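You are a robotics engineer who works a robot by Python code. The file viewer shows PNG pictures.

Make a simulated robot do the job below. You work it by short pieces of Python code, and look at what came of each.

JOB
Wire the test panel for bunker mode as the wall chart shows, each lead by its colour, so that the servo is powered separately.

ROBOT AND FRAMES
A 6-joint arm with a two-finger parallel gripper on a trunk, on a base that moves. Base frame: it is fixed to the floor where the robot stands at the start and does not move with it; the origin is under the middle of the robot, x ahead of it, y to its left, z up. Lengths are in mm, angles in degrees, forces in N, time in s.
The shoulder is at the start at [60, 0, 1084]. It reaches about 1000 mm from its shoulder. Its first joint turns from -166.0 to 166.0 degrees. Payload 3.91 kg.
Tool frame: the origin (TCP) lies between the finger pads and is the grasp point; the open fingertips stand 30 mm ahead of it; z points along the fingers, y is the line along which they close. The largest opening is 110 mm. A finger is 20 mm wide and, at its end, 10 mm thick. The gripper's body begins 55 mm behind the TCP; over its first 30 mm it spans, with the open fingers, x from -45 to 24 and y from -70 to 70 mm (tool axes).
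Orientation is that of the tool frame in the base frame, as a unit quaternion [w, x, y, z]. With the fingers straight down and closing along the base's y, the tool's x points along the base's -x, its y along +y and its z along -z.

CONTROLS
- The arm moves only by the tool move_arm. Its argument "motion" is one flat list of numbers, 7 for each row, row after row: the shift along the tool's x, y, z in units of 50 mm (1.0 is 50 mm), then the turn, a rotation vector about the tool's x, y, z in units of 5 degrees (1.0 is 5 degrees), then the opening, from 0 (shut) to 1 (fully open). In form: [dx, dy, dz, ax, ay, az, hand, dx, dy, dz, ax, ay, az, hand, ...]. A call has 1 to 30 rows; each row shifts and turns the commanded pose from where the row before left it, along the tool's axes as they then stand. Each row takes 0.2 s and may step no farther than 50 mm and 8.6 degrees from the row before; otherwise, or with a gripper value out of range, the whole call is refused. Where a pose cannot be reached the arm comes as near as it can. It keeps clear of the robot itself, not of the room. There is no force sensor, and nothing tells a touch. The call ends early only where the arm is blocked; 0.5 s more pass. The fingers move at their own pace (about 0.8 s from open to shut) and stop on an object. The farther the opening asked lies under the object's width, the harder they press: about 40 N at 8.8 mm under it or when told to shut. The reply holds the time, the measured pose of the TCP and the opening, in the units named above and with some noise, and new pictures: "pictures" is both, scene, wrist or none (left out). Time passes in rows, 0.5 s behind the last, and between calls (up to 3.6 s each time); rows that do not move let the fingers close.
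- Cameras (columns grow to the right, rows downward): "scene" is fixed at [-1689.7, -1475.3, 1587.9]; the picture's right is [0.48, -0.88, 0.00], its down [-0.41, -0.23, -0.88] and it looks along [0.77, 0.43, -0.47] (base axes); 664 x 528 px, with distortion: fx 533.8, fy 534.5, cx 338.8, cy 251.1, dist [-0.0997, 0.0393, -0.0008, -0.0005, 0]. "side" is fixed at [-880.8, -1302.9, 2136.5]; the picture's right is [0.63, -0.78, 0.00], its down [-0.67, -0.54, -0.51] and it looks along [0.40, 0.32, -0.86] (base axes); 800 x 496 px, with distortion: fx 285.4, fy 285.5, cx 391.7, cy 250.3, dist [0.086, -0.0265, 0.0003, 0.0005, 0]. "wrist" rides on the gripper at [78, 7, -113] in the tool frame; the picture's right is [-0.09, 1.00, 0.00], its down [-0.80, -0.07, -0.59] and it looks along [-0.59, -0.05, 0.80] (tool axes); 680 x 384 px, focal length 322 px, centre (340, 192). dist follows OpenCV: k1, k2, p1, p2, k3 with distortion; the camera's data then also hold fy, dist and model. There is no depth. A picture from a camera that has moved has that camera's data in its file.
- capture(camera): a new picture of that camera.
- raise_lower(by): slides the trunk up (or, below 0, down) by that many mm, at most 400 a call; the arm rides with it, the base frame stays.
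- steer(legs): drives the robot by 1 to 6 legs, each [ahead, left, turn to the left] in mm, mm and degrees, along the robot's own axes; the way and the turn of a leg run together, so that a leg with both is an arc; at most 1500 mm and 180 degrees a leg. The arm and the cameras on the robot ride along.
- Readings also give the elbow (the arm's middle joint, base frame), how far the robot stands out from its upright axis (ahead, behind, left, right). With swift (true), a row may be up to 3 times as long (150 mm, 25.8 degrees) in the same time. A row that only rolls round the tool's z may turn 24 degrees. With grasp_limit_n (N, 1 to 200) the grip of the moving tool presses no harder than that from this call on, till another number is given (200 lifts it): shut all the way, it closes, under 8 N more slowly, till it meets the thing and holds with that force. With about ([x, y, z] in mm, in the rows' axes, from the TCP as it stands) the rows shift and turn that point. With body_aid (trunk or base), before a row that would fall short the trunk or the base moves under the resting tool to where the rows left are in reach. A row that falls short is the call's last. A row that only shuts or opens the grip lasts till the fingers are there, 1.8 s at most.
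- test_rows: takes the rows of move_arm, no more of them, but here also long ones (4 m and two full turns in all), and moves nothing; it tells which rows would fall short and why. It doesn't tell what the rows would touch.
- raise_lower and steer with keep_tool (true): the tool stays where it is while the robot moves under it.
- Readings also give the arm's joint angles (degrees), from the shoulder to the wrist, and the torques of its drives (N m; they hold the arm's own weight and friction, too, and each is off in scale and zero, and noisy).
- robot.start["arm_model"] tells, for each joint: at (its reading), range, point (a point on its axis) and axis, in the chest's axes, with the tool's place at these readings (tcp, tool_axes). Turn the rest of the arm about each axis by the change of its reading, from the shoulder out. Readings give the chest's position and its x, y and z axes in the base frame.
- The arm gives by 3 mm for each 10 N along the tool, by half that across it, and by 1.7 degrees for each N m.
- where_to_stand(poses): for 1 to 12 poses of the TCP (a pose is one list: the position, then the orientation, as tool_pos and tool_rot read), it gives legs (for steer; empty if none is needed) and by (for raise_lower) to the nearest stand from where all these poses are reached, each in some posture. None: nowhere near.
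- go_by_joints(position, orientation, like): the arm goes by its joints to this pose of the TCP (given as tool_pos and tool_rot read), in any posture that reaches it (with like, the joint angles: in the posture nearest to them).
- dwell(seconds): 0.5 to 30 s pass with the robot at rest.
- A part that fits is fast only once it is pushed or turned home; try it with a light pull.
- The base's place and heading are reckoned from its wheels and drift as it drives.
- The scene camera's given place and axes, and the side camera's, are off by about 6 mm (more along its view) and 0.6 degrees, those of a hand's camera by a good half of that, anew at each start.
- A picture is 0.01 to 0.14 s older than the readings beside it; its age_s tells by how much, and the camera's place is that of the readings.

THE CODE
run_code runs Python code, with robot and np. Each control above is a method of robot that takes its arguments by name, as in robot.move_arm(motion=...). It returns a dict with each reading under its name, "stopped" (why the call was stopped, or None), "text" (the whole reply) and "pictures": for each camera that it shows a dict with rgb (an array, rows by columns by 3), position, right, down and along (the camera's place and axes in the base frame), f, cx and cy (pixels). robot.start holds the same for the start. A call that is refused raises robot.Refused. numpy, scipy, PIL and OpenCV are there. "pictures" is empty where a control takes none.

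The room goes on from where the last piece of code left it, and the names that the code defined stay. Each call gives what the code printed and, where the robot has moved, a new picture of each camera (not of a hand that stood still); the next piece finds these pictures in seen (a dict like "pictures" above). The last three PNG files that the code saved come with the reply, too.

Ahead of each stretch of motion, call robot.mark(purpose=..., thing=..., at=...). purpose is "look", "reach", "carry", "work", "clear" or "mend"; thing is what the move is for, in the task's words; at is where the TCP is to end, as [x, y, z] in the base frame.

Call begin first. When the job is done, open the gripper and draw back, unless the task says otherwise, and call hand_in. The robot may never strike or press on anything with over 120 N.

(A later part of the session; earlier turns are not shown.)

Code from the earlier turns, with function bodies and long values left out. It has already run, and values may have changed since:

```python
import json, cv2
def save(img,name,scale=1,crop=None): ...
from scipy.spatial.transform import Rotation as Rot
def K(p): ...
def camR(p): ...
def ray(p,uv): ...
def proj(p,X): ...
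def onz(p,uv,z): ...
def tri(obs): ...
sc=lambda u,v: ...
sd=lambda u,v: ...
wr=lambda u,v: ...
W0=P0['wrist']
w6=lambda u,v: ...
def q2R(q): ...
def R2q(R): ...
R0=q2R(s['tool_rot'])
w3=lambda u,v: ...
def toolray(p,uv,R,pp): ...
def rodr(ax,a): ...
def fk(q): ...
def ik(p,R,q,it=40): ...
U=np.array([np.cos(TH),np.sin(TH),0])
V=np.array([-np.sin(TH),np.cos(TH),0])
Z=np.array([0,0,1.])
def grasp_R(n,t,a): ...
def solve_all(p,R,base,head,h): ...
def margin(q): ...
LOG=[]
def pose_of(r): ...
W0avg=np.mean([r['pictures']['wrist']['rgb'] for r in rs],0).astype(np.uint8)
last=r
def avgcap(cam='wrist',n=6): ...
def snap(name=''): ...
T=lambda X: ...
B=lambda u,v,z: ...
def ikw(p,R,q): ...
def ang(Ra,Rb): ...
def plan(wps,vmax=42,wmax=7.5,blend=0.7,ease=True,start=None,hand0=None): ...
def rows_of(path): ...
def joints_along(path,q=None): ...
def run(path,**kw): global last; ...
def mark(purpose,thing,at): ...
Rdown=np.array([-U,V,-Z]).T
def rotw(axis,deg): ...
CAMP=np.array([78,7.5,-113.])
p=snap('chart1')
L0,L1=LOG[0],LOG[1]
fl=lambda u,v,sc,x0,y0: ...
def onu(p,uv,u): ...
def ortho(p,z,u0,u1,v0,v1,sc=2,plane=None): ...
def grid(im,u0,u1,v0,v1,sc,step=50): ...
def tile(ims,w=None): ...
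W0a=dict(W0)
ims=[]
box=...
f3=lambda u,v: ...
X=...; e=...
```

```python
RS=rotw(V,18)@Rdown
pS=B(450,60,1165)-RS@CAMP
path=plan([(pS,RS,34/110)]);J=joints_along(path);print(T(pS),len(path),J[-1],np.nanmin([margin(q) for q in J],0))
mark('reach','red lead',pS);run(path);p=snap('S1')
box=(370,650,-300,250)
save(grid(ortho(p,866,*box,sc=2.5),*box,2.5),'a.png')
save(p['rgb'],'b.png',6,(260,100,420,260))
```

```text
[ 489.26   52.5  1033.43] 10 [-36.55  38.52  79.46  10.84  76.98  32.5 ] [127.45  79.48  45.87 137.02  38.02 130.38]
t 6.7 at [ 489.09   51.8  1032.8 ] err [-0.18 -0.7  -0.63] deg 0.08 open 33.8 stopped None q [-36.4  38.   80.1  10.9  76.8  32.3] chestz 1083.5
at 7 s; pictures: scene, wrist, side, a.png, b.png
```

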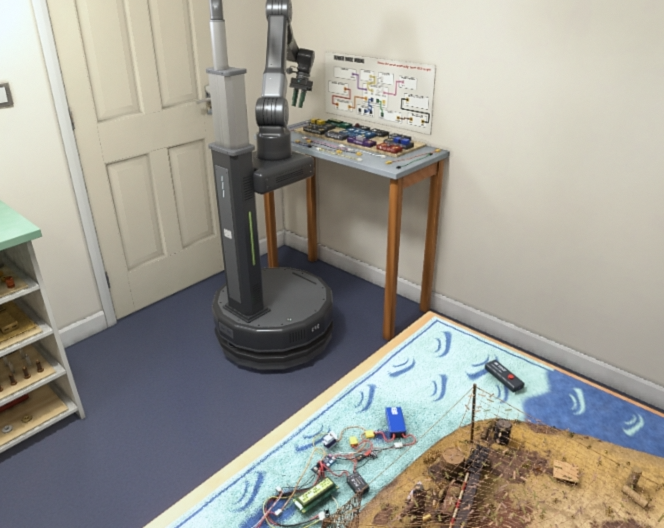

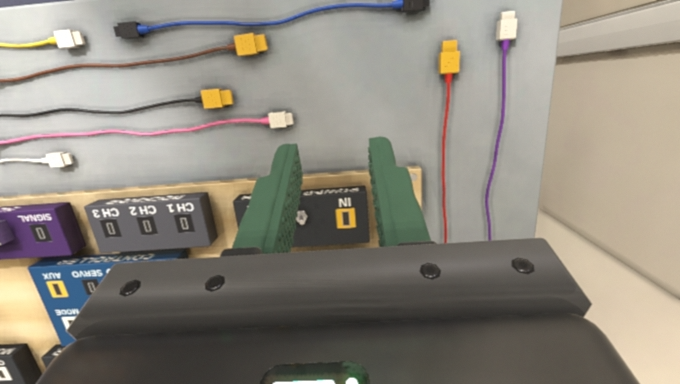

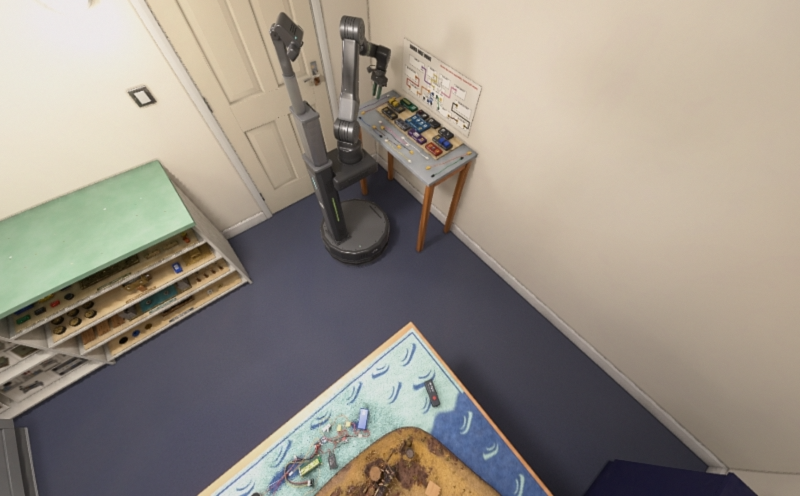

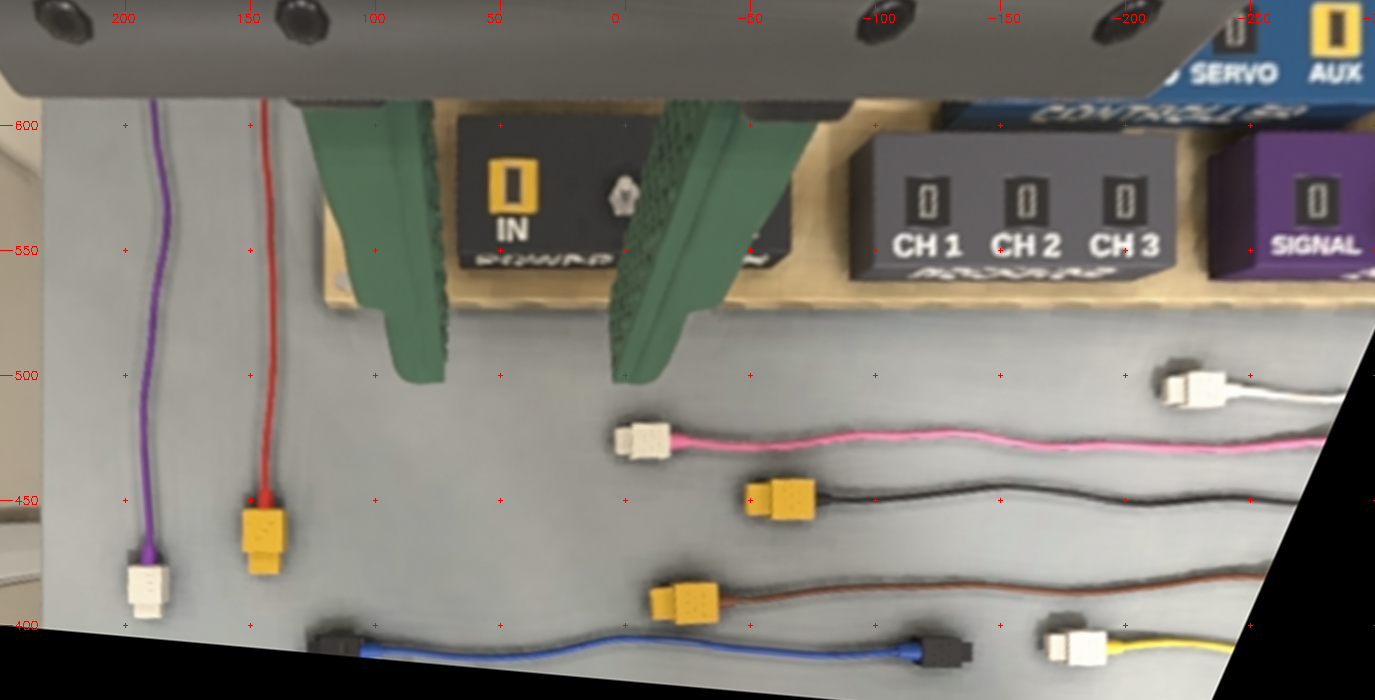

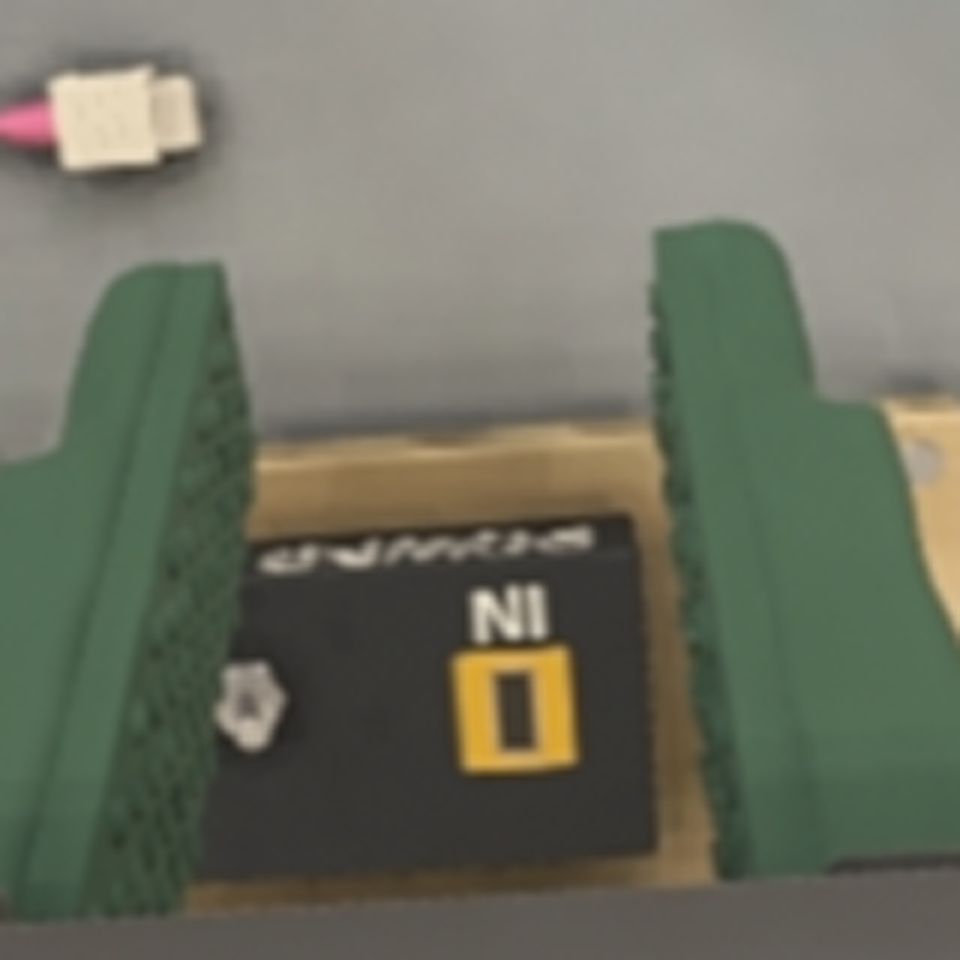

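```python
APEX=np.array([-10,0,30.])
Rg=grasp_R(-U,Z,40)
pH=B(443,145,861+35)-Rg@APEX
path=plan([(pH,Rg,32/110)],vmax=35);J=joints_along(path);print(T(pH),len(path),J[-1],np.nanmin([margin(q) for q in J],0))
mark('reach','red lead',pH);run(path);p=snap('H red n')
save(p['rgb'],'b.png',6,(260,100,420,260))
for q in LOG: print(q['name'],(q['position']-q['tp'])@q['tR'],(q['position']-q['cp'])@q['cR'],Rot.from_matrix((R0.T@camR(W0)).T@q['tR'].T@camR(q)).as_rotvec(degrees=True),Rot.from_matrix((R0.T@camR(W0)).T@q['cR'].T@camR(q)).as_rotvec(degrees=True))
```

```text
[459.55 145.   922.94] 6 [-39.2   63.68  59.21  29.18  98.67  32.29] [124.8   54.32  57.21 134.82  16.33 139.71]
t 8.5 at [458.08 144.9  921.7 ] err [-1.47 -0.1  -1.24] deg 0.16 open 31.8 stopped None q [-39.2  63.3  60.   29.1  98.2  32.3] chestz 1084.6
after steer [  78.43    8.01 -112.55] [  78.43    8.01 -112.55] [-0.13  0.08  0.11] [-0.13  0.08  0.11]
chart1 [  79.21    7.62 -112.36] [  78.03    7.17 -115.36] [-0.1   0.24  0.16] [-0.09  0.2   0.29]
S1 [  78.86    6.31 -113.12] [  78.68    5.63 -112.57] [-0.03  0.18  0.05] [0.04 0.17 0.09]
H red n [  77.85    7.9  -114.5 ] [  77.79    8.16 -112.58] [-0.02  0.11  0.21] [-0.01 -0.04  0.26]
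at 9 s; pictures: scene, wrist, side, b.png
```

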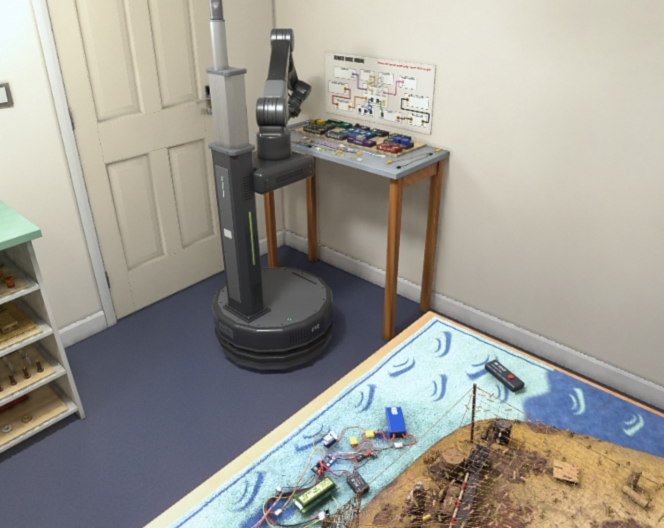

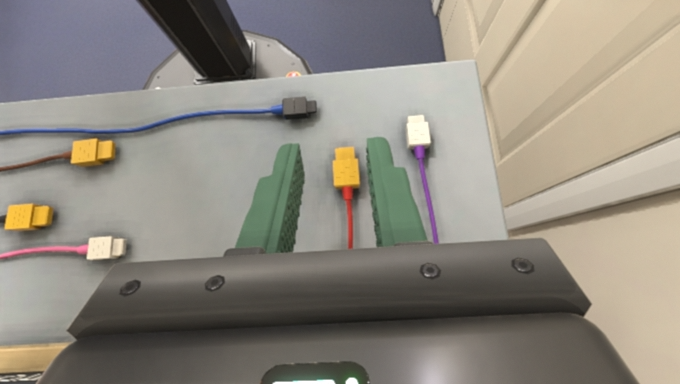

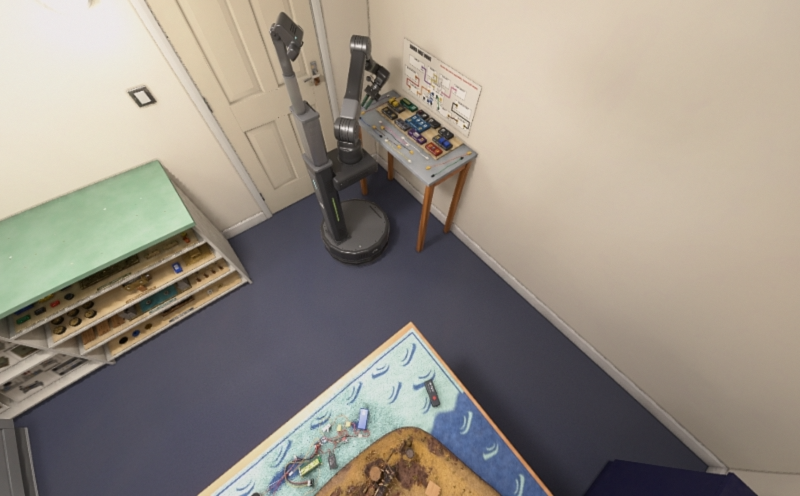

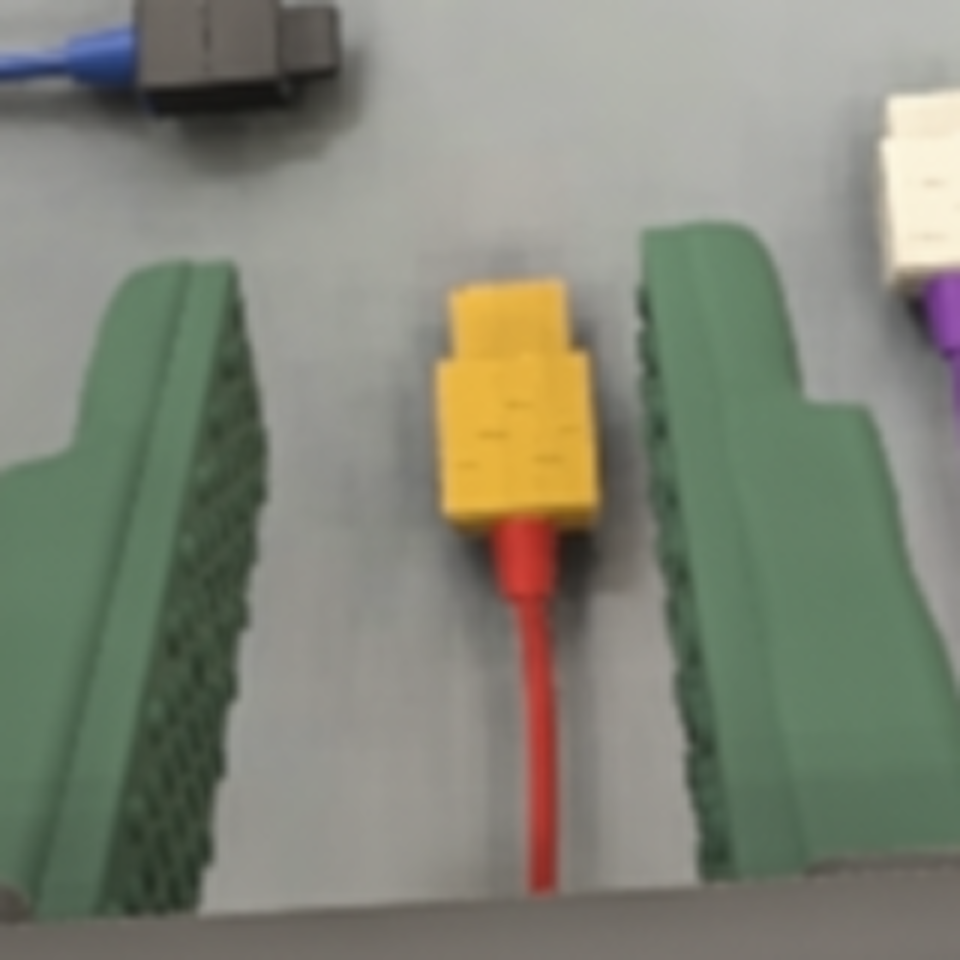

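```python
from scipy.optimize import least_squares
from scipy.ndimage import map_coordinates
def orth(M): 
    u_,_,vt=np.linalg.svd(M);return u_@vt
MR0=orth(np.mean([q['tR'].T@camR(q) for q in LOG]+[R0.T@camR(W0)],0));MP0=np.array([78.2,7.4,-113.0])
print(MR0*100)
for q in LOG: q['rp'],q['rR']=q['position'].copy(),orth(camR(q))
CAL=np.zeros(6)
def hand(q):
    R=q['rR']@MR0.T;return q['rp']-R@MP0,R
def apply_cal(q,c=None):
    c=CAL if c is None else c
    hp,hR=hand(q);R=hR@Rot.from_rotvec(c[3:],degrees=True).as_matrix()@MR0
    q['position']=hp+hR@(MP0+c[:3]);q['right'],q['down'],q['along']=R.T;return q
def pj(q,X):
    c=(np.atleast_2d(X)-q['position'])@camR(q);return c[:,:2]/c[:,2:]*q['f']+[q['cx'],q['cy']]
def find_edges(q,segs,w,n=7,trim=.18):
    """returns (seg index, fraction, pixel, normal, strength)"""
    im=q['rgb'].astype(np.float32);out=[]
    for i,(A,Bb) in enumerate(segs):
        a,b=pj(q,[A,Bb]);t=(b-a);L=np.linalg.norm(t)
        if L<2: continue
        t/=L;nr=np.array([-t[1],t[0]]);ds=np.arange(-w-1,w+1.01,.125)
        for f in np.linspace(trim,1-trim,n):
            c=pj(q,A+(Bb-A)*f)[0];pts=c+ds[:,None]*nr
            if pts.min()<1 or pts[:,0].max()>678 or pts[:,1].max()>382: continue
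            x0,y0=np.maximum(np.floor(pts.min(0)).astype(int)-4,0);x1,y1=np.ceil(pts.max(0)).astype(int)+5
            pr=np.stack([map_coordinates(im[y0:y1,x0:x1,k],[pts[:,1]-y0,pts[:,0]-x0],order=3,mode='nearest') for k in range(3)],1)
            g=np.linalg.norm(pr[8:]-pr[:-8],axis=1);dd=ds[4:-4];k=np.argmax(g*np.exp(-(dd/(1.5*w))**2))
            while 0<k<len(g)-1 and max(g[k-1],g[k+1])>g[k]: k+=1 if g[k+1]>g[k-1] else -1
            if k in(0,len(g)-1): continue
            off=.5*(g[k-1]-g[k+1])/(g[k-1]-2*g[k]+g[k+1]+1e-9)*.125
            out.append((i,f,c+(dd[k]+off)*nr,nr,g[k]))
    return out
def fit_model(views,fn,x0,sig,ws=(3,2,1.2),show=False):
    """fn(x,q)->segments; sig: prior sigmas"""
    x0=np.array(x0,float);x=x0.copy();sig=np.array(sig,float)
    for w in ws:
        E=[find_edges(q,fn(x,q),w) for q in views]
        def res(x):
            r=[]
            for q,e in zip(views,E):
                if not e: continue
                S=fn(x,q);P=pj(q,np.array([S[i][0]+(S[i][1]-S[i][0])*f for i,f,_,_,_ in e]))
                r.append(np.sum((P-np.array([k[2] for k in e]))*np.array([k[3] for k in e]),1)*np.minimum(1,np.array([k[4] for k in e])/15)/.3)
            return np.concatenate(r+[(x-x0)/sig])
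        o=least_squares(res,x,loss='soft_l1');x=o.x
    rr=res(x)[:-len(x)]*.3
    return x,float(np.median(np.abs(rr))) if len(rr) else 9
def rect(c,a,b): return [(c-a-b,c+a-b),(c+a-b,c+a+b),(c+a+b,c-a+b),(c-a+b,c-a-b)]
def overlay(q,segs,cen=None,half=30,sc=8,col=(0,255,255)):
    c=pj(q,np.mean([s_[0] for s_ in segs],0) if cen is None else cen)[0];x0,y0=int(c[0]-half),int(c[1]-half)
    M=np.array([[sc,0,-x0*sc+(sc-1)/2],[0,sc,-y0*sc+(sc-1)/2]],float)
    im=cv2.warpAffine(q['rgb'],M,(2*half*sc,2*half*sc),flags=cv2.INTER_CUBIC)
    for A,Bb in segs:
        a,b=pj(q,[A,Bb])@M[:,:2].T+M[:,2];cv2.line(im,tuple((a*16).astype(int)),tuple((b*16).astype(int)),col,1,cv2.LINE_AA,4)
    return im
SOCK={'DATA':(733,-58,'w'),'SENS':(733,-171,'w'),'SPK':(733,-239,'w'),'MSW':(731,-364,'w'),'LCD':(668,-146,'w'),'IR':(668,-183,'w'),'SOUND':(668,-220,'w'),'MODE':(668,-257,'w'),
'POWER':(623,-146,'y'),'RADIO':(623,-183,'k'),'SERVO':(623,-220,'k'),'AUX':(623,-257,'y'),'BAT':(654,-9,'y'),'SBAT':(654,-395,'y'),'SWIN':(566,46,'y'),'SWOUT':(566,-36,'y'),
'CH1':(560,-106,'k'),'CH2':(560,-143,'k'),'CH3':(560,-179,'k'),'SIG':(560,-249,'k'),'SPOW':(560,-346,'y'),'ROUT':(566,-422,'y'),'RIN':(566,-504,'y')}
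SP={k:B(u,v,891) for k,(u,v,_) in SOCK.items()};COL={'y':(10.2,9.0),'w':(9.6,8.6),'k':(9.2,8.2)}
def sock_obs(q,k,ws=(3,2,1.2)):
    z=SP[k][2];a,b=COL[SOCK[k][2]]
    x,e=fit_model([q],lambda x,q:rect(B(x[0],x[1],z),x[2]*U,x[3]*V),[*T(SP[k])[:2],a,b],[10,10,.4,.4],ws)
    return pj(q,B(x[0],x[1],z))[0],x,e
OBS=[]
for i,ks in [(0,'DATA SENS LCD IR POWER RADIO AUX BAT SBAT SWIN SWOUT CH1 CH2 CH3 SIG SPOW ROUT'),(2,'SWIN CH1 CH2 CH3 SIG AUX')]:
    for k in ks.split():
        uv,x,e=sock_obs(LOG[i],k);OBS.append((i,k,uv));print(i,k,x,round(e,2))
```

```text
[[ -8.81 -80.09 -59.23]
 [ 99.61  -7.04  -5.29]
 [  0.07 -59.46  80.4 ]]
0 DATA [732.47 -58.76   9.91   8.98] 0.08
0 SENS [ 734.72 -170.97    9.91    9.08] 0.04
0 LCD [ 667.46 -145.82    9.85    9.01] 0.04
0 IR [ 667.52 -182.86    9.81    9.02] 0.04
0 POWER [ 623.19 -145.71   10.02    9.05] 0.07
0 RADIO [ 620.49 -182.87    9.54    7.97] 0.1
0 AUX [ 623.21 -256.11   10.03    9.08] 0.02
0 BAT [653.34  -8.41   9.94   8.83] 0.03
0 SBAT [ 653.43 -394.03    9.99    9.23] 0.03
0 SWIN [566.2   45.85   9.88   8.89] 0.05
0 SWOUT [566.04 -36.29   9.99   8.87] 0.06
0 CH1 [ 558.46 -106.43   10.56    8.07] 0.08
0 CH2 [ 559.96 -142.59    9.08    8.09] 0.08
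0 CH3 [ 559.92 -178.74    9.05    8.11] 0.06
0 SIG [ 557.85 -249.15   10.6     7.88] 0.1
0 SPOW [ 559.85 -345.6    10.02    9.15] 0.02
0 ROUT [ 565.86 -422.11    9.93    9.01] 0.02
2 SWIN [565.23  45.96   9.84   8.81] 0.06
2 CH1 [ 559.18 -105.99    9.06    8.09] 0.06
2 CH2 [ 559.38 -142.24    9.06    8.05] 0.06
2 CH3 [ 559.26 -178.32    9.02    8.15] 0.07
2 SIG [ 559.37 -248.76    9.04    7.98] 0.06
2 AUX [ 622.5  -255.63    9.97    9.01] 0.02
at 9 s; pictures: none, as the robot has not moved
```

```python
PD={'y':dict(W=16,L=17,Tk=9,w=12.4,l=10,t=5.5),'w':dict(W=14,L=15,Tk=8,w=10.4,l=8,t=4.5),'k':dict(W=12,L=15,Tk=8,w=8.5,l=8,t=4)}
def plugR(yaw): 
    n=np.cos(np.radians(yaw))*U+np.sin(np.radians(yaw))*V;return np.array([n,np.cross(Z,n),Z]).T
def plug_wire(c,R,d):
    """c: middle of the body's front face; R columns n,w,t"""
    n,w,t=R.T;S=[]
    for cc,a,b,h in[(c-n*d['L']/2,n*d['L']/2,w*d['W']/2,t*d['Tk']/2),(c+n*d['l']/2,n*d['l']/2,w*d['w']/2,t*d['t']/2)]:
        S+=rect(cc+h,a,b)+rect(cc-h,a,b)+[(cc+i*a+j*b+h,cc+i*a+j*b-h) for i in(1,-1) for j in(1,-1)]
    return S
ims=[]
for i in(2,3):
    row=[]
    for u,v,yaw,k in[(429,145,180,'y'),(408,191,180,'w'),(409,-19,90,'y'),(474,-3,90,'w'),(389,120,90,'k')]:
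        q=LOG[i];c=B(u,v,864.5);row.append(overlay(q,[],cen=c-3*plugR(yaw)[:,0],half=17 if i==2 else 28,sc=11 if i==2 else 7))
    ims.append(tile(row))
wmax=max(i.shape[1] for i in ims)
save(np.vstack([np.pad(i,((0,0),(0,wmax-i.shape[1]),(0,0))) for i in ims]),'a.png')
```

```text
at 9 s; pictures: a.png
```

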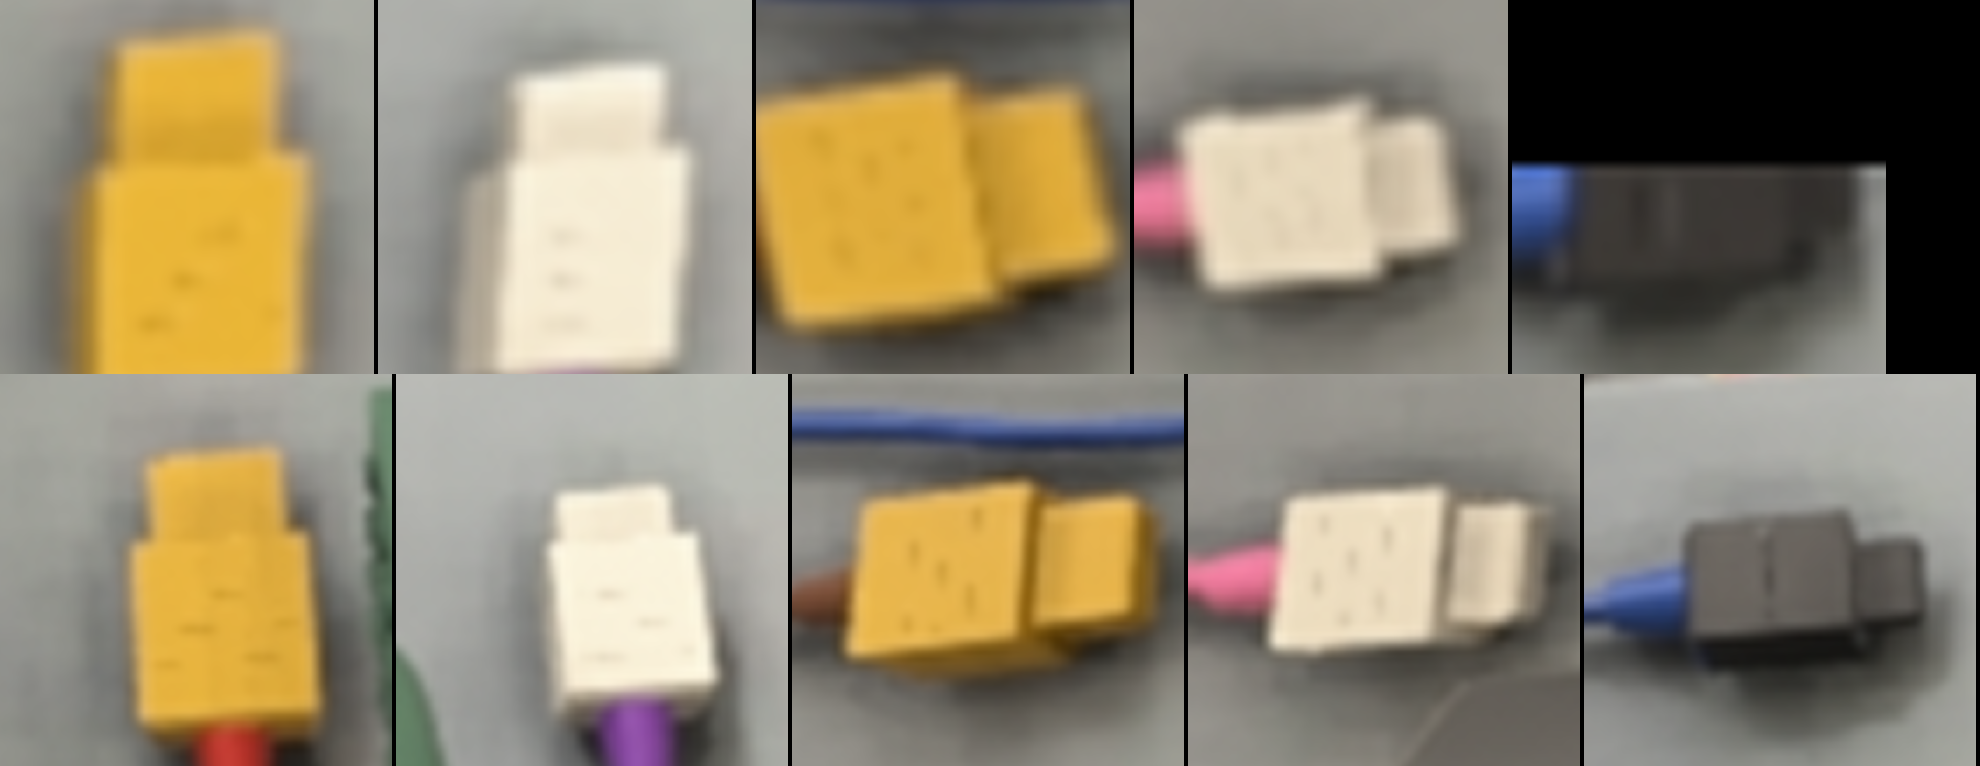

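```python
from scipy.ndimage import gaussian_filter, binary_dilation, distance_transform_edt
def boxfaces(c,a,b,h):
    F=[]
    for k,(m,e1,e2) in enumerate([(a,b,h),(-a,b,h),(b,a,h),(-b,a,h),(h,a,b),(-h,a,b)]):
        F.append((k,c+m,m,np.array([c+m-e1-e2,c+m+e1-e2,c+m+e1+e2,c+m-e1+e2])))
    return F
SS=8
def render_plug(q,c,R,d,roi,sig=.75):
    x0,y0,x1,y1=roi;lab=np.zeros(((y1-y0)*SS,(x1-x0)*SS),np.uint8);n,w,t=R.T;cam=q['position']
    def poly(P,v): 
        uv=((pj(q,P)-[x0,y0]+.5)*SS-.5);cv2.fillConvexPoly(lab,cv2.convexHull((uv*16).round().astype(np.int32)),v,cv2.LINE_8,4)
    def box(cc,a,b,h,base):
        for k,fc,m,P in boxfaces(cc,a,b,h):
            if (cam-fc)@m>0: poly(P,base+k)
    def boot():
        an=np.linspace(0,2*np.pi,12,endpoint=False);ring=np.cos(an)[:,None]*w+np.sin(an)[:,None]*t
        poly(np.r_[c-n*d['L']+ring*2.9,c-n*(d['L']+7)+ring*2.2],13)
    body=lambda:box(c-n*d['L']/2,n*d['L']/2,w*d['W']/2,t*d['Tk']/2,1);nose=lambda:box(c+n*d['l']/2,n*d['l']/2,w*d['w']/2,t*d['t']/2,7)
    sdist=(cam-c)@n
    for f in ([boot,body,nose] if sdist>0 else [nose,body,boot] if sdist<-d['L'] else [nose,boot,body]): f()
    A=np.zeros((y1-y0,x1-x0,13),np.float32)
    for k in np.unique(lab):
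        if k: A[...,k-1]=cv2.GaussianBlur(cv2.resize((lab==k).astype(np.float32),(x1-x0,y1-y0),interpolation=cv2.INTER_AREA),(0,0),sig)
    return A
def fit_plug(views,fn,x0,sig,steps,iters=(4,2.5,2.2),mask=None):
    """fn(x)->(c,R,d)"""
    x0=np.array(x0,float);x=x0.copy();sig=np.array(sig,float);steps=np.array(steps,float)
    for dil in iters:
        D=[]
        for q in views:
            c,R,d=fn(x);P=pj(q,np.array([s_[0] for s_ in plug_wire(c,R,d)]));lo=np.maximum(P.min(0)-12,0).astype(int);hi=np.minimum(P.max(0)+12,[680,384]).astype(int)
            roi=(*lo,*hi);im=q['rgb'][lo[1]:hi[1],lo[0]:hi[0]].astype(np.float32);A=render_plug(q,c,R,d,roi)
            dist=distance_transform_edt(A.sum(2)<.5);out=(dist>dil).astype(np.float32)
            wsum=gaussian_filter(out,1.6)+1e-3*gaussian_filter(out,6)+1e-12
            bg=(gaussian_filter(im*out[...,None],(1.6,1.6,0))+1e-3*gaussian_filter(im*out[...,None],(6,6,0)))/wsum[...,None]
            sel=(distance_transform_edt(A[...,:12].sum(2)<.5)<=dil+.5)
            if mask is not None: sel&=mask(q)[lo[1]:hi[1],lo[0]:hi[0]]
            D.append((q,roi,im,bg,sel))
        def res(x):
            r=[]
            for q,roi,im,bg,sel in D:
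                A=render_plug(q,*fn(x),roi)[sel];y=im[sel]-(1-A.sum(1))[:,None]*bg[sel]
                pl=A[:,:12].sum(1)>.9;mean=im[sel][pl].mean(0) if pl.any() else np.zeros(3)
                lam=np.r_[[1.0]*12,.01]
                C=np.linalg.solve(A.T@A+np.diag(lam),A.T@y+lam[:,None]*mean);r.append((y-A@C).ravel()/10)
            return np.concatenate(r+[3*(x-x0)/sig])
        def jac(x): return np.array([(res(x+np.eye(len(x))[i]*steps[i])-res(x-np.eye(len(x))[i]*steps[i]))/(2*steps[i]) for i in range(len(x))]).T
        o=least_squares(res,x,jac,loss='soft_l1',max_nfev=8,x_scale=steps);x=o.x
    return x,float(np.sqrt(np.mean(res(x)[:-len(x)]**2))*10)
import time;t0=time.time()
ims=[];FP={}
for nm,u,v,yaw,k in[('red',429,145,180,'y'),('pur',408,191,180,'w'),('brn',409,-19,90,'y'),('pink',474,-3,90,'w'),('blk',451,-58,90,'y'),('blu',389,120,90,'k')]:
    d0=PD[k];keys=['W','L','Tk','w','l','t']
    def fn(x): 
        d=dict(zip(keys,x[4:]));return B(x[0],x[1],x[2]-d['Tk']/2),plugR(x[3]),d
    vs=[LOG[2],LOG[3]] if nm!='blu' else [LOG[3]]
    x,e=fit_plug(vs,fn,[u,v,868.5,yaw]+[d0[a] for a in keys],[5,5,4 if nm!='blu' else .5,5,1,2,2,1,2,1.5],[.15,.15,.2,.6]+[.2]*6)
    print(nm,x,round(e,1));FP[nm]=fn(x);ims.append(overlay(LOG[3],plug_wire(*fn(x)),half=27,sc=6))
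print(time.time()-t0);save(tile(ims),'a.png')
```

```text
red [428.53 146.22 862.72 180.05  15.85  16.32   8.71  12.     8.7    6.86] 10.3
pur [408.1  193.32 864.62 179.53  13.19  14.52   6.89   9.36   5.76   4.16] 8.6
brn [407.38 -20.05 864.08  92.29  15.79  17.1    7.33  12.54   9.35   3.74] 10.3
pink [473.47  -1.88 864.1   89.63  13.38  15.13   0.02   9.84   6.01   4.28] 15.7
blk [449.92 -59.03 863.85  89.9   15.77  17.12   6.84  12.73   9.54   3.28] 10.5
blu [389.77 123.24 867.21  89.78  11.62  15.24   8.12   7.91   6.4    2.74] 6.7
30.622459173202515
at 9 s; pictures: a.png
```

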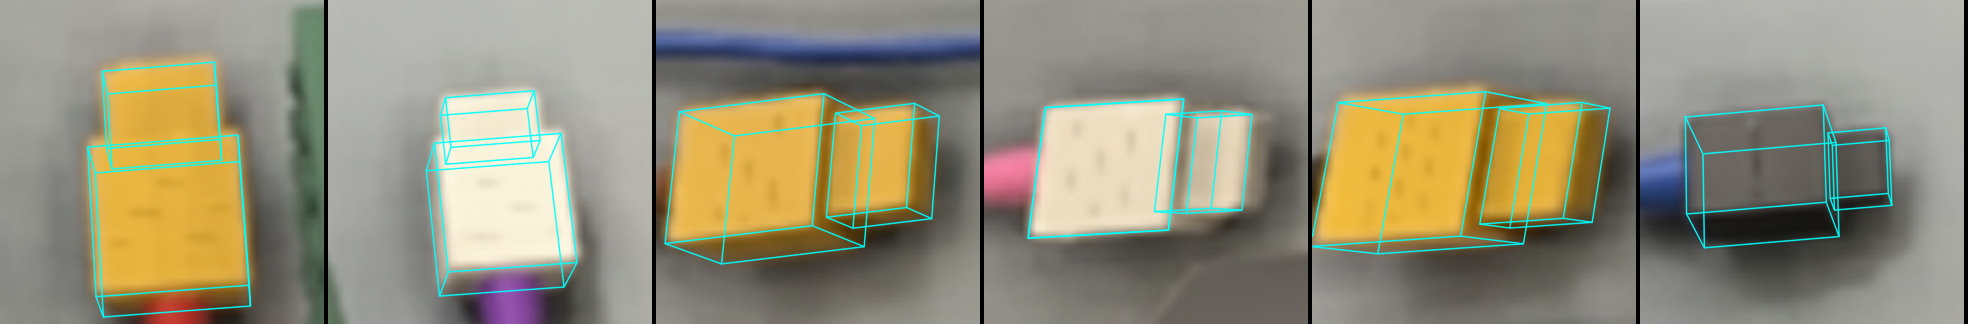

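```python
W0a['rp'],W0a['rR']=W0['position'].copy(),orth(camR(W0));W0a['name']='start'
def top_obs(q,u,v,yaw,L,Wd,z=864):
    def fn(x,q):
        R=plugR(x[2]);return rect(B(x[0],x[1],z),R[:,0]*x[3]/2,R[:,1]*x[4]/2)
    x,e=fit_model([q],fn,[u,v,yaw,L,Wd],[5,5,3,.5,.5],(2,1.2,1));return pj(q,B(x[0],x[1],z))[0],x,e,fn(x,q)
tops={'red':(437,146.2,180,17,16),'pur':(415.4,193.3,180,15,13.7),'brn':(407.4,-28.6,91,17,16),'pink':(473.5,-9.4,90,15,13.7),'blk':(449.9,-67.6,90,17,16)}
OB2=[];ims=[]
VW={'W0':W0a,0:LOG[0],2:LOG[2],3:LOG[3]}
for i,ks in[(3,'red pur brn pink blk'),(2,'red pur brn pink blk'),('W0','red pur pink blk')]:
    row=[]
    for k in ks.split():
        uv,x,e,S=top_obs(VW[i],*tops[k]);OB2.append((i,k,uv));print(i,k,x,round(e,2));row.append(overlay(VW[i],S,half=20,sc=6))
    ims.append(tile(row))
wmax=max(i.shape[1] for i in ims)
save(np.vstack([np.pad(i,((0,0),(0,wmax-i.shape[1]),(0,0))) for i in ims]),'a.png')
for k in 'DATA SENS LCD BAT SWIN SWOUT CH1'.split():
    uv,x,e=sock_obs(W0a,k);OB2.append(('W0',k,uv));print(k,x,e)
OBS=[o for o in OBS if not(o[0]==0 and o[1] in('RADIO','CH1','SIG'))]+OB2
# finger corners
ims=[]
for q,c in[(W0a,(225,160)),(W0a,(447,148)),(LOG[2],(297,158)),(LOG[2],(372,152))]:
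    x0,y0=c[0]-18,c[1]-20;im=cv2.resize(q['rgb'][y0:y0+48,x0:x0+36],None,fx=12,fy=12,interpolation=cv2.INTER_CUBIC);ims.append(im);print(x0,y0)
save(tile(ims),'b.png')
```

```text
3 red [436.52 146.36 180.43  16.45  15.93] 0.11
3 pur [414.73 193.56 180.73  14.4   13.24] 0.12
3 brn [407.52 -28.62  92.33  16.86  16.04] 0.08
3 pink [473.3   -9.62  89.98  14.8   13.51] 0.09
3 blk [449.5  -67.38  90.16  16.99  15.93] 0.08
2 red [437.92 145.77 178.98  17.02  15.85] 0.13
2 pur [415.94 193.17 179.03  14.96  13.25] 0.15
2 brn [408.6  -29.3   91.49  16.86  16.29] 0.08
2 pink [474.06 -10.88  90.24  14.94  13.82] 0.1
2 blk [450.39 -68.16  90.28  16.85  16.19] 0.07
W0 red [438.54 144.79 180.12  16.94  16.35] 0.13
W0 pur [416.52 192.6  179.74  14.89  14.05] 0.06
W0 pink [474.74 -11.82  90.65  16.8   15.46] 0.12
W0 blk [451.32 -69.64  90.16  18.94  17.68] 0.09
DATA [734.31 -58.72   9.96   9.06] 0.05058783133065019
SENS [ 737.08 -171.91   10.04    9.24] 0.028740503981869725
LCD [ 669.42 -146.86    9.93    9.17] 0.04086264897242997
BAT [654.6   -8.73  10.01   9.08] 0.04253339637109266
SWIN [566.79  45.87   9.99   9.03] 0.044035370419211614
SWOUT [567.06 -37.11  10.02   9.06] 0.02160528948545657
CH1 [ 559.8  -105.44   10.5     5.84] 0.05683222698597663
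207 140
429 128
279 138
354 132
at 9 s; pictures: a.png, b.png
```

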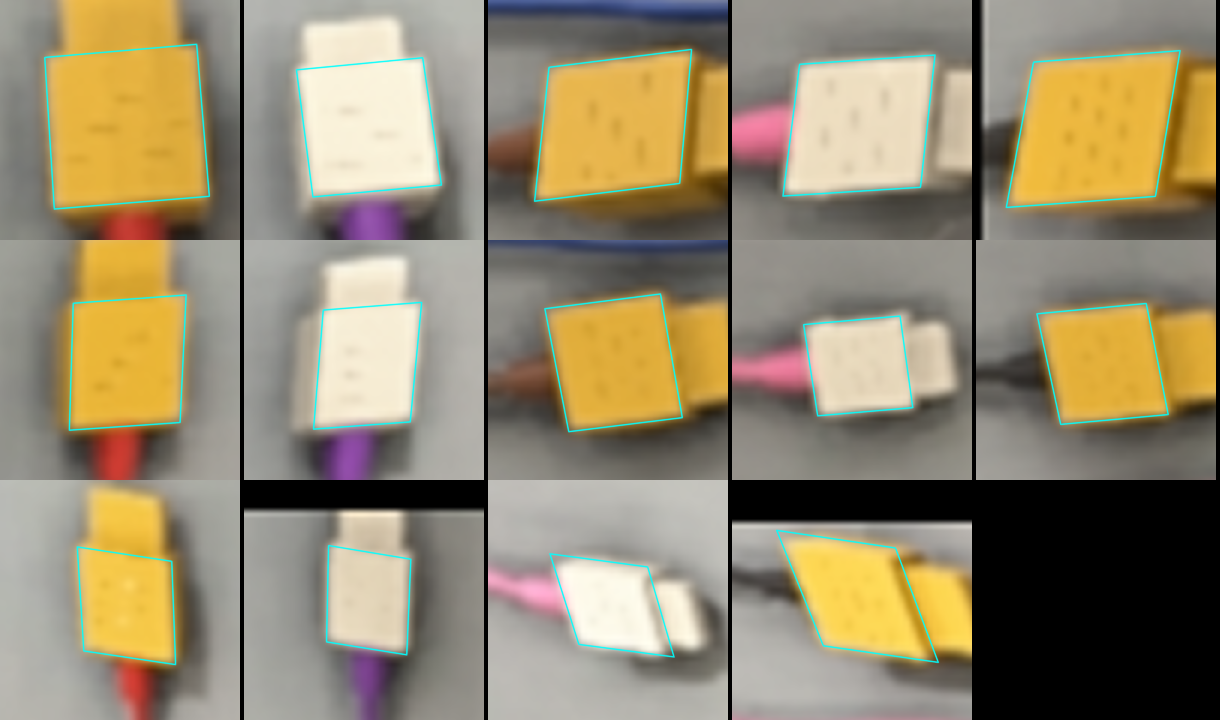

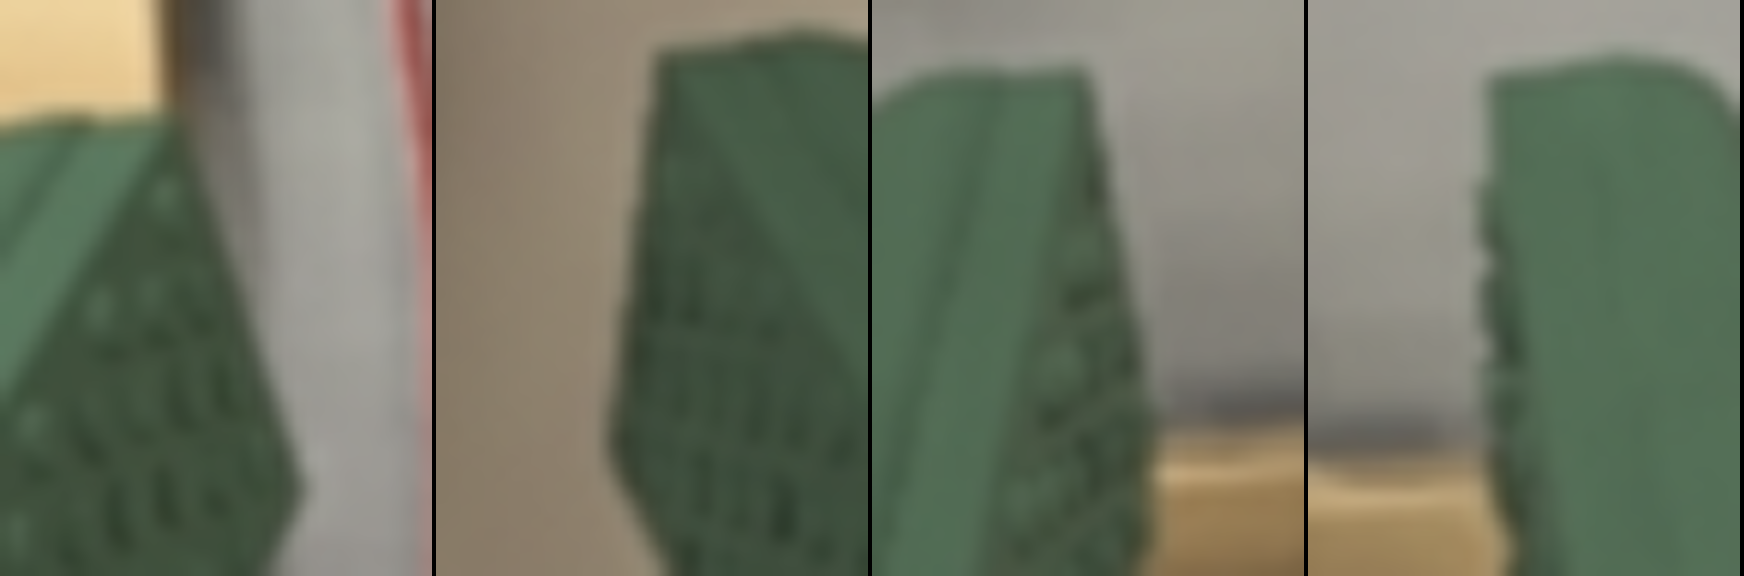

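```python
OBS=[o for o in OBS if not(o[0]=='W0' and o[1] in('pink','blk','CH1'))]
g=lambda x0,y0,X,Y,off:(x0+(X-off+.5)/12-.5,y0+(Y+.5)/12-.5)
FO=[(109.9,-1,1,g(207,140,181,115,0)),(109.9,-1,-1,g(207,140,305,490,0)),(109.9,1,1,g(429,128,657,52,436)),(109.9,1,-1,g(429,128,607,448,436)),(33.8,-1,1,g(279,138,1088,68,872)),(33.8,1,1,g(354,132,1487,76,1308)),(33.8,-1,-1,g(279,138,1160,430,872))]
def bundle(OBS,fing=True,sp=(.25,.03),verbose=True,zprior=None):
    names=sorted({o[1] for o in OBS});vs=sorted({o[0] for o in OBS},key=str)
    getv=lambda i:W0a if i=='W0' else LOG[i]
    X0=np.array([T(SP[k]) if k in SP else [*tops[k][:2],864] for k in names])
    def unpack(x): return x[:6],x[6:10],x[10:10+6*len(vs)].reshape(-1,6),x[10+6*len(vs):].reshape(-1,3)
    def res(x):
        c,f,dv,X=unpack(x);cams={};r=[]
        for j,i in enumerate(vs):
            q=getv(i);k=apply_cal({a:q[a] for a in('rp','rR','f','cx','cy')},c)
            k['position']=k['position']+dv[j,:3];Rr=Rot.from_rotvec(dv[j,3:],degrees=True).as_matrix()@camR(k);k['right'],k['down'],k['along']=Rr.T;cams[i]=k
            r.append(dv[j]/([5,5,1,.2,.2,.5] if i=='W0' else [sp[0]]*3+[sp[1]]*3))
        ro=[(pj(cams[i],B(*X[names.index(k)]))[0]-uv)/.2 for i,k,uv in OBS]
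        r.append(c/[3,3,3,.35,.35,.35]);r.append((X[:,2]-X0[:,2])/10)
        zs=np.array([X[j,2] for j,k in enumerate(names) if k in SP]);r.append((zs-zs.mean())/.7)
        k=apply_cal(dict(rp=MP0,rR=MR0,f=321.5,cx=340.,cy=192.),c);rf=[]
        for o,sy,sx,uv in FO: rf.append((pj(k,[f[0]+sx*f[1],sy*(o/2+f[3]),f[2]])[0]-uv)/.35)
        r.append((f-[0,10,30,.7])/([.5,1,1,1] if fing else [20,3,20,1]))
        return np.concatenate(ro+rf+r)
    x=np.r_[CAL,0,10,30,.7,np.zeros(6*len(vs)),X0.ravel()];o=least_squares(res,x,loss='soft_l1');c,f,dv,X=unpack(o.x)
    sd_=np.sqrt(np.diag(np.linalg.inv(o.jac.T@o.jac)))
    print('cal',c,'+-',sd_[:6]);print('finger',f,'+-',sd_[6:10],'rms px %.2f'%(np.sqrt(np.mean(o.fun[:2*len(OBS)]**2))*.2),'finger res',o.fun[2*len(OBS):2*len(OBS)+2*len(FO)]*.35)
    if verbose:
        for j,i in enumerate(vs): print(i,T(dv[j,:3]),dv[j,3:])
        print({k:X[j].round(1).tolist() for j,k in enumerate(names)})
    return c,f,dict(zip(names,X))
c1,f1,X1=bundle(OBS,False,verbose=False);c2,f2,X2=bundle(OBS,True)
```

```text
cal [ 2.16  2.42 -1.04 -0.11 -0.04 -0.23] +- [1.49 0.35 1.03 0.11 0.22 0.1 ]
finger [-2.42  9.39 28.46  0.88] +- [1.39 0.12 1.34 0.17] rms px 0.04 finger res [-0.09 -0.03  0.17 -0.48 -0.   -0.05  0.07 -0.08  0.08  0.13 -0.08 -0.03 -0.12  1.48]
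cal [ 4.19  2.03  0.16 -0.23  0.   -0.27] +- [0.84 0.27 0.64 0.08 0.2  0.1 ]
finger [-0.27  9.39 29.69  0.86] +- [0.56 0.11 0.81 0.15] rms px 0.04 finger res [-0.14  0.    0.11 -0.39 -0.01 -0.1   0.05 -0.12  0.14  0.13 -0.05 -0.05 -0.08  1.52]
0 [ 0.01 -0.03 -0.02] [ 0.   -0.   -0.01]
2 [-0.01  0.18  0.13] [ 0.01 -0.    0.01]
3 [-0.01 -0.13 -0.1 ] [-0.  0.  0.]
W0 [ 0.2   1.29 -0.03] [-0.   -0.02 -0.25]
{'AUX': [619.6, -251.5, 890.5], 'BAT': [649.1, -4.0, 890.8], 'CH1': [556.0, -102.4, 890.6], 'CH2': [556.2, -138.6, 890.6], 'CH3': [556.2, -174.6, 890.5], 'DATA': [728.6, -54.0, 890.4], 'IR': [663.7, -178.3, 890.6], 'LCD': [663.6, -141.3, 890.6], 'POWER': [619.4, -141.4, 890.6], 'ROUT': [562.9, -416.7, 890.6], 'SBAT': [650.1, -388.4, 890.6], 'SENS': [730.8, -166.1, 890.6], 'SIG': [556.4, -244.7, 890.6], 'SPOW': [556.7, -340.8, 890.6], 'SWIN': [561.9, 50.0, 890.5], 'SWOUT': [561.8, -32.3, 890.7], 'blk': [446.8, -63.7, 866.2], 'brn': [405.0, -25.1, 866.3], 'pink': [470.4, -6.9, 865.6], 'pur': [411.5, 196.8, 866.3], 'red': [433.5, 149.4, 866.2]}
at 9 s; pictures: none, as the robot has not moved
```

```python
CAL=c2.copy()
for q in LOG+[W0a]: apply_cal(q)
for k in SP: SP[k]=B(*X2[k]) if k in X2 else SP[k]+B(-3.8,4.5,-.4)
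_snap=snap
def snap(name=''):
    p=_snap(name);p['rp'],p['rR']=p['position'].copy(),orth(camR(p));apply_cal(p);p['hp'],p['hR']=hand(p);return p
def fn(x,q):
    u0,u1={'after steer':(520,640),'S1':(410,590),'H red n':(360,470)}[q['name']]
    return [(B(u0,x[0]+x[1]*(u0-500),x[2]),B(u1,x[0]+x[1]*(u1-500),x[2]))]
for vs in([0,2,3],[2,3]): print('table edge',fit_model([LOG[i] for i in vs],fn,[234,0,858],[10,.02,10],(5,3,1.5)))
ims=[]
for nm,yaw,k in[('red',180,'y'),('pur',180,'w'),('brn',92,'y'),('pink',90,'w'),('blk',90,'y')]:
    d0=dict(PD[k]);d0.update({'y':dict(W=16,L=17),'w':dict(W=13.5,L=15)}[k]);keys=['Tk','w','l','t'];c0=B(*X2[nm])+plugR(yaw)[:,0]*d0['L']/2
    def fn(x): 
        d={**d0,**dict(zip(keys,x[4:]))};return B(x[0],x[1],x[2]-d['Tk']/2),plugR(x[3]),d
    x,e=fit_plug([LOG[2],LOG[3]],fn,[*T(c0),yaw,7.5]+[d0[a] for a in keys[1:]],[1,1,1,3,1,1,2,1.5],[.15,.15,.2,.6]+[.2]*4,iters=(2.5,2.2))
    print(nm,x,round(e,1));FP[nm]=fn(x);ims.append(overlay(LOG[3],plug_wire(*fn(x)),half=27,sc=7))
save(tile(ims),'a.png')
```

```text
table edge (array([233.5 ,   0.03, 866.78]), 0.1083273730792389)
table edge (array([235.02,   0.  , 858.21]), 0.0642116593866032)
red [424.76 149.48 864.9  180.02   8.06  12.13   8.85   4.69] 7.5
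pur [403.4  197.37 864.56 179.6    6.56   9.92   5.79   2.98] 6.9
brn [404.56 -16.48 866.37  92.4    7.35  12.47   9.43   3.97] 8.7
pink [470.36   0.6  865.37  89.97  11.27  10.46   6.72   8.11] 10.1
blk [446.8  -55.02 866.23  90.1    6.78  12.28   9.5    3.42] 9.3
at 9 s; pictures: a.png
```

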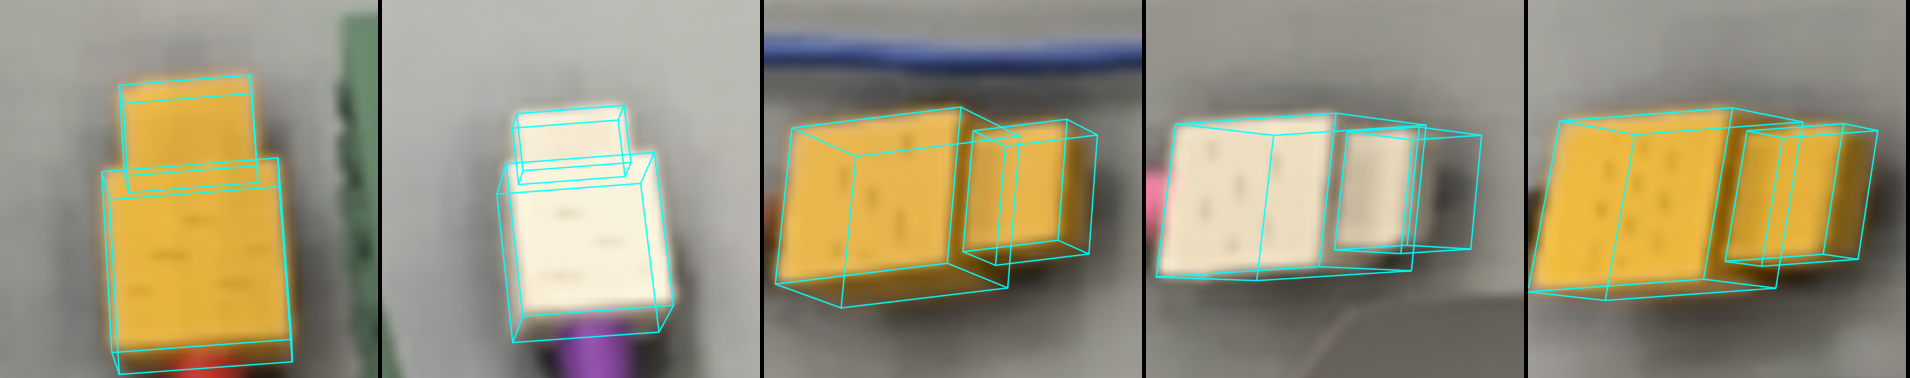

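```python
ZT=858.2
PD={'y':dict(W=16,L=17,Tk=8,w=12.3,l=9,t=4.4),'w':dict(W=13.5,L=15,Tk=7,w=10,l=6.5,t=3.5),'k':dict(W=12,L=15.5,Tk=7,w=8.3,l=6.5,t=3.3)}
for q in LOG: q['hp'],q['hR']=hand(q)
def to_cmd(q,p,R):
    """command that gives the true pose p,R, going by the offset seen in picture q"""
    dR=q['cR']@q['hR'].T;return p+(q['cp']-q['hp']),dR@R
def grasp_pose(c,R,a,back,hgt):
    n,w,t=R.T;Rg=grasp_R(n,t,a);return c-n*back+t*hgt-Rg@APEX,Rg
c=B(424.9,149.45,ZT+4);Rp=plugR(180)
pg,Rg=grasp_pose(c,Rp,40,14,-4+.8)
q=LOG[-1];print(T(q['cp']-q['hp']),ang(q['cR'],q['hR']))
pc,Rc=to_cmd(q,pg,Rg)
path=plan([(pc+12*Z,Rc,27/110),(pc,Rc,27/110,.45)],vmax=20,blend=.4);print(len(path))
mark('reach','red lead',pg);run(path);p=snap('red n down')
print('hand-goal',T(p['hp']-pg),'cmd-hand',T(p['cp']-p['hp']),ang(p['hR'],Rg),last['joint torques'])
save(overlay(p,plug_wire(c,Rp,PD['y']),half=50,sc=7),'a.png')
```

```text
[ 0.19 -0.37  0.53] 0.23194672240510908
4
t 9.6 at [454.92 148.78 887.1 ] err [-0.72 -0.3   0.63] deg 0.30 open 26.4 stopped None q [-39.8  66.7  59.7  29.3  95.1  31. ] chestz 1084.6
hand-goal [-0.66 -1.84  1.59] cmd-hand [ 0.85  1.47 -1.07] 0.23403908737268656 [-0.19, -30.02, 0.61, -4.67, -0.69, 0.54, -0.15]
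at 10 s; pictures: scene, wrist, side, a.png
```

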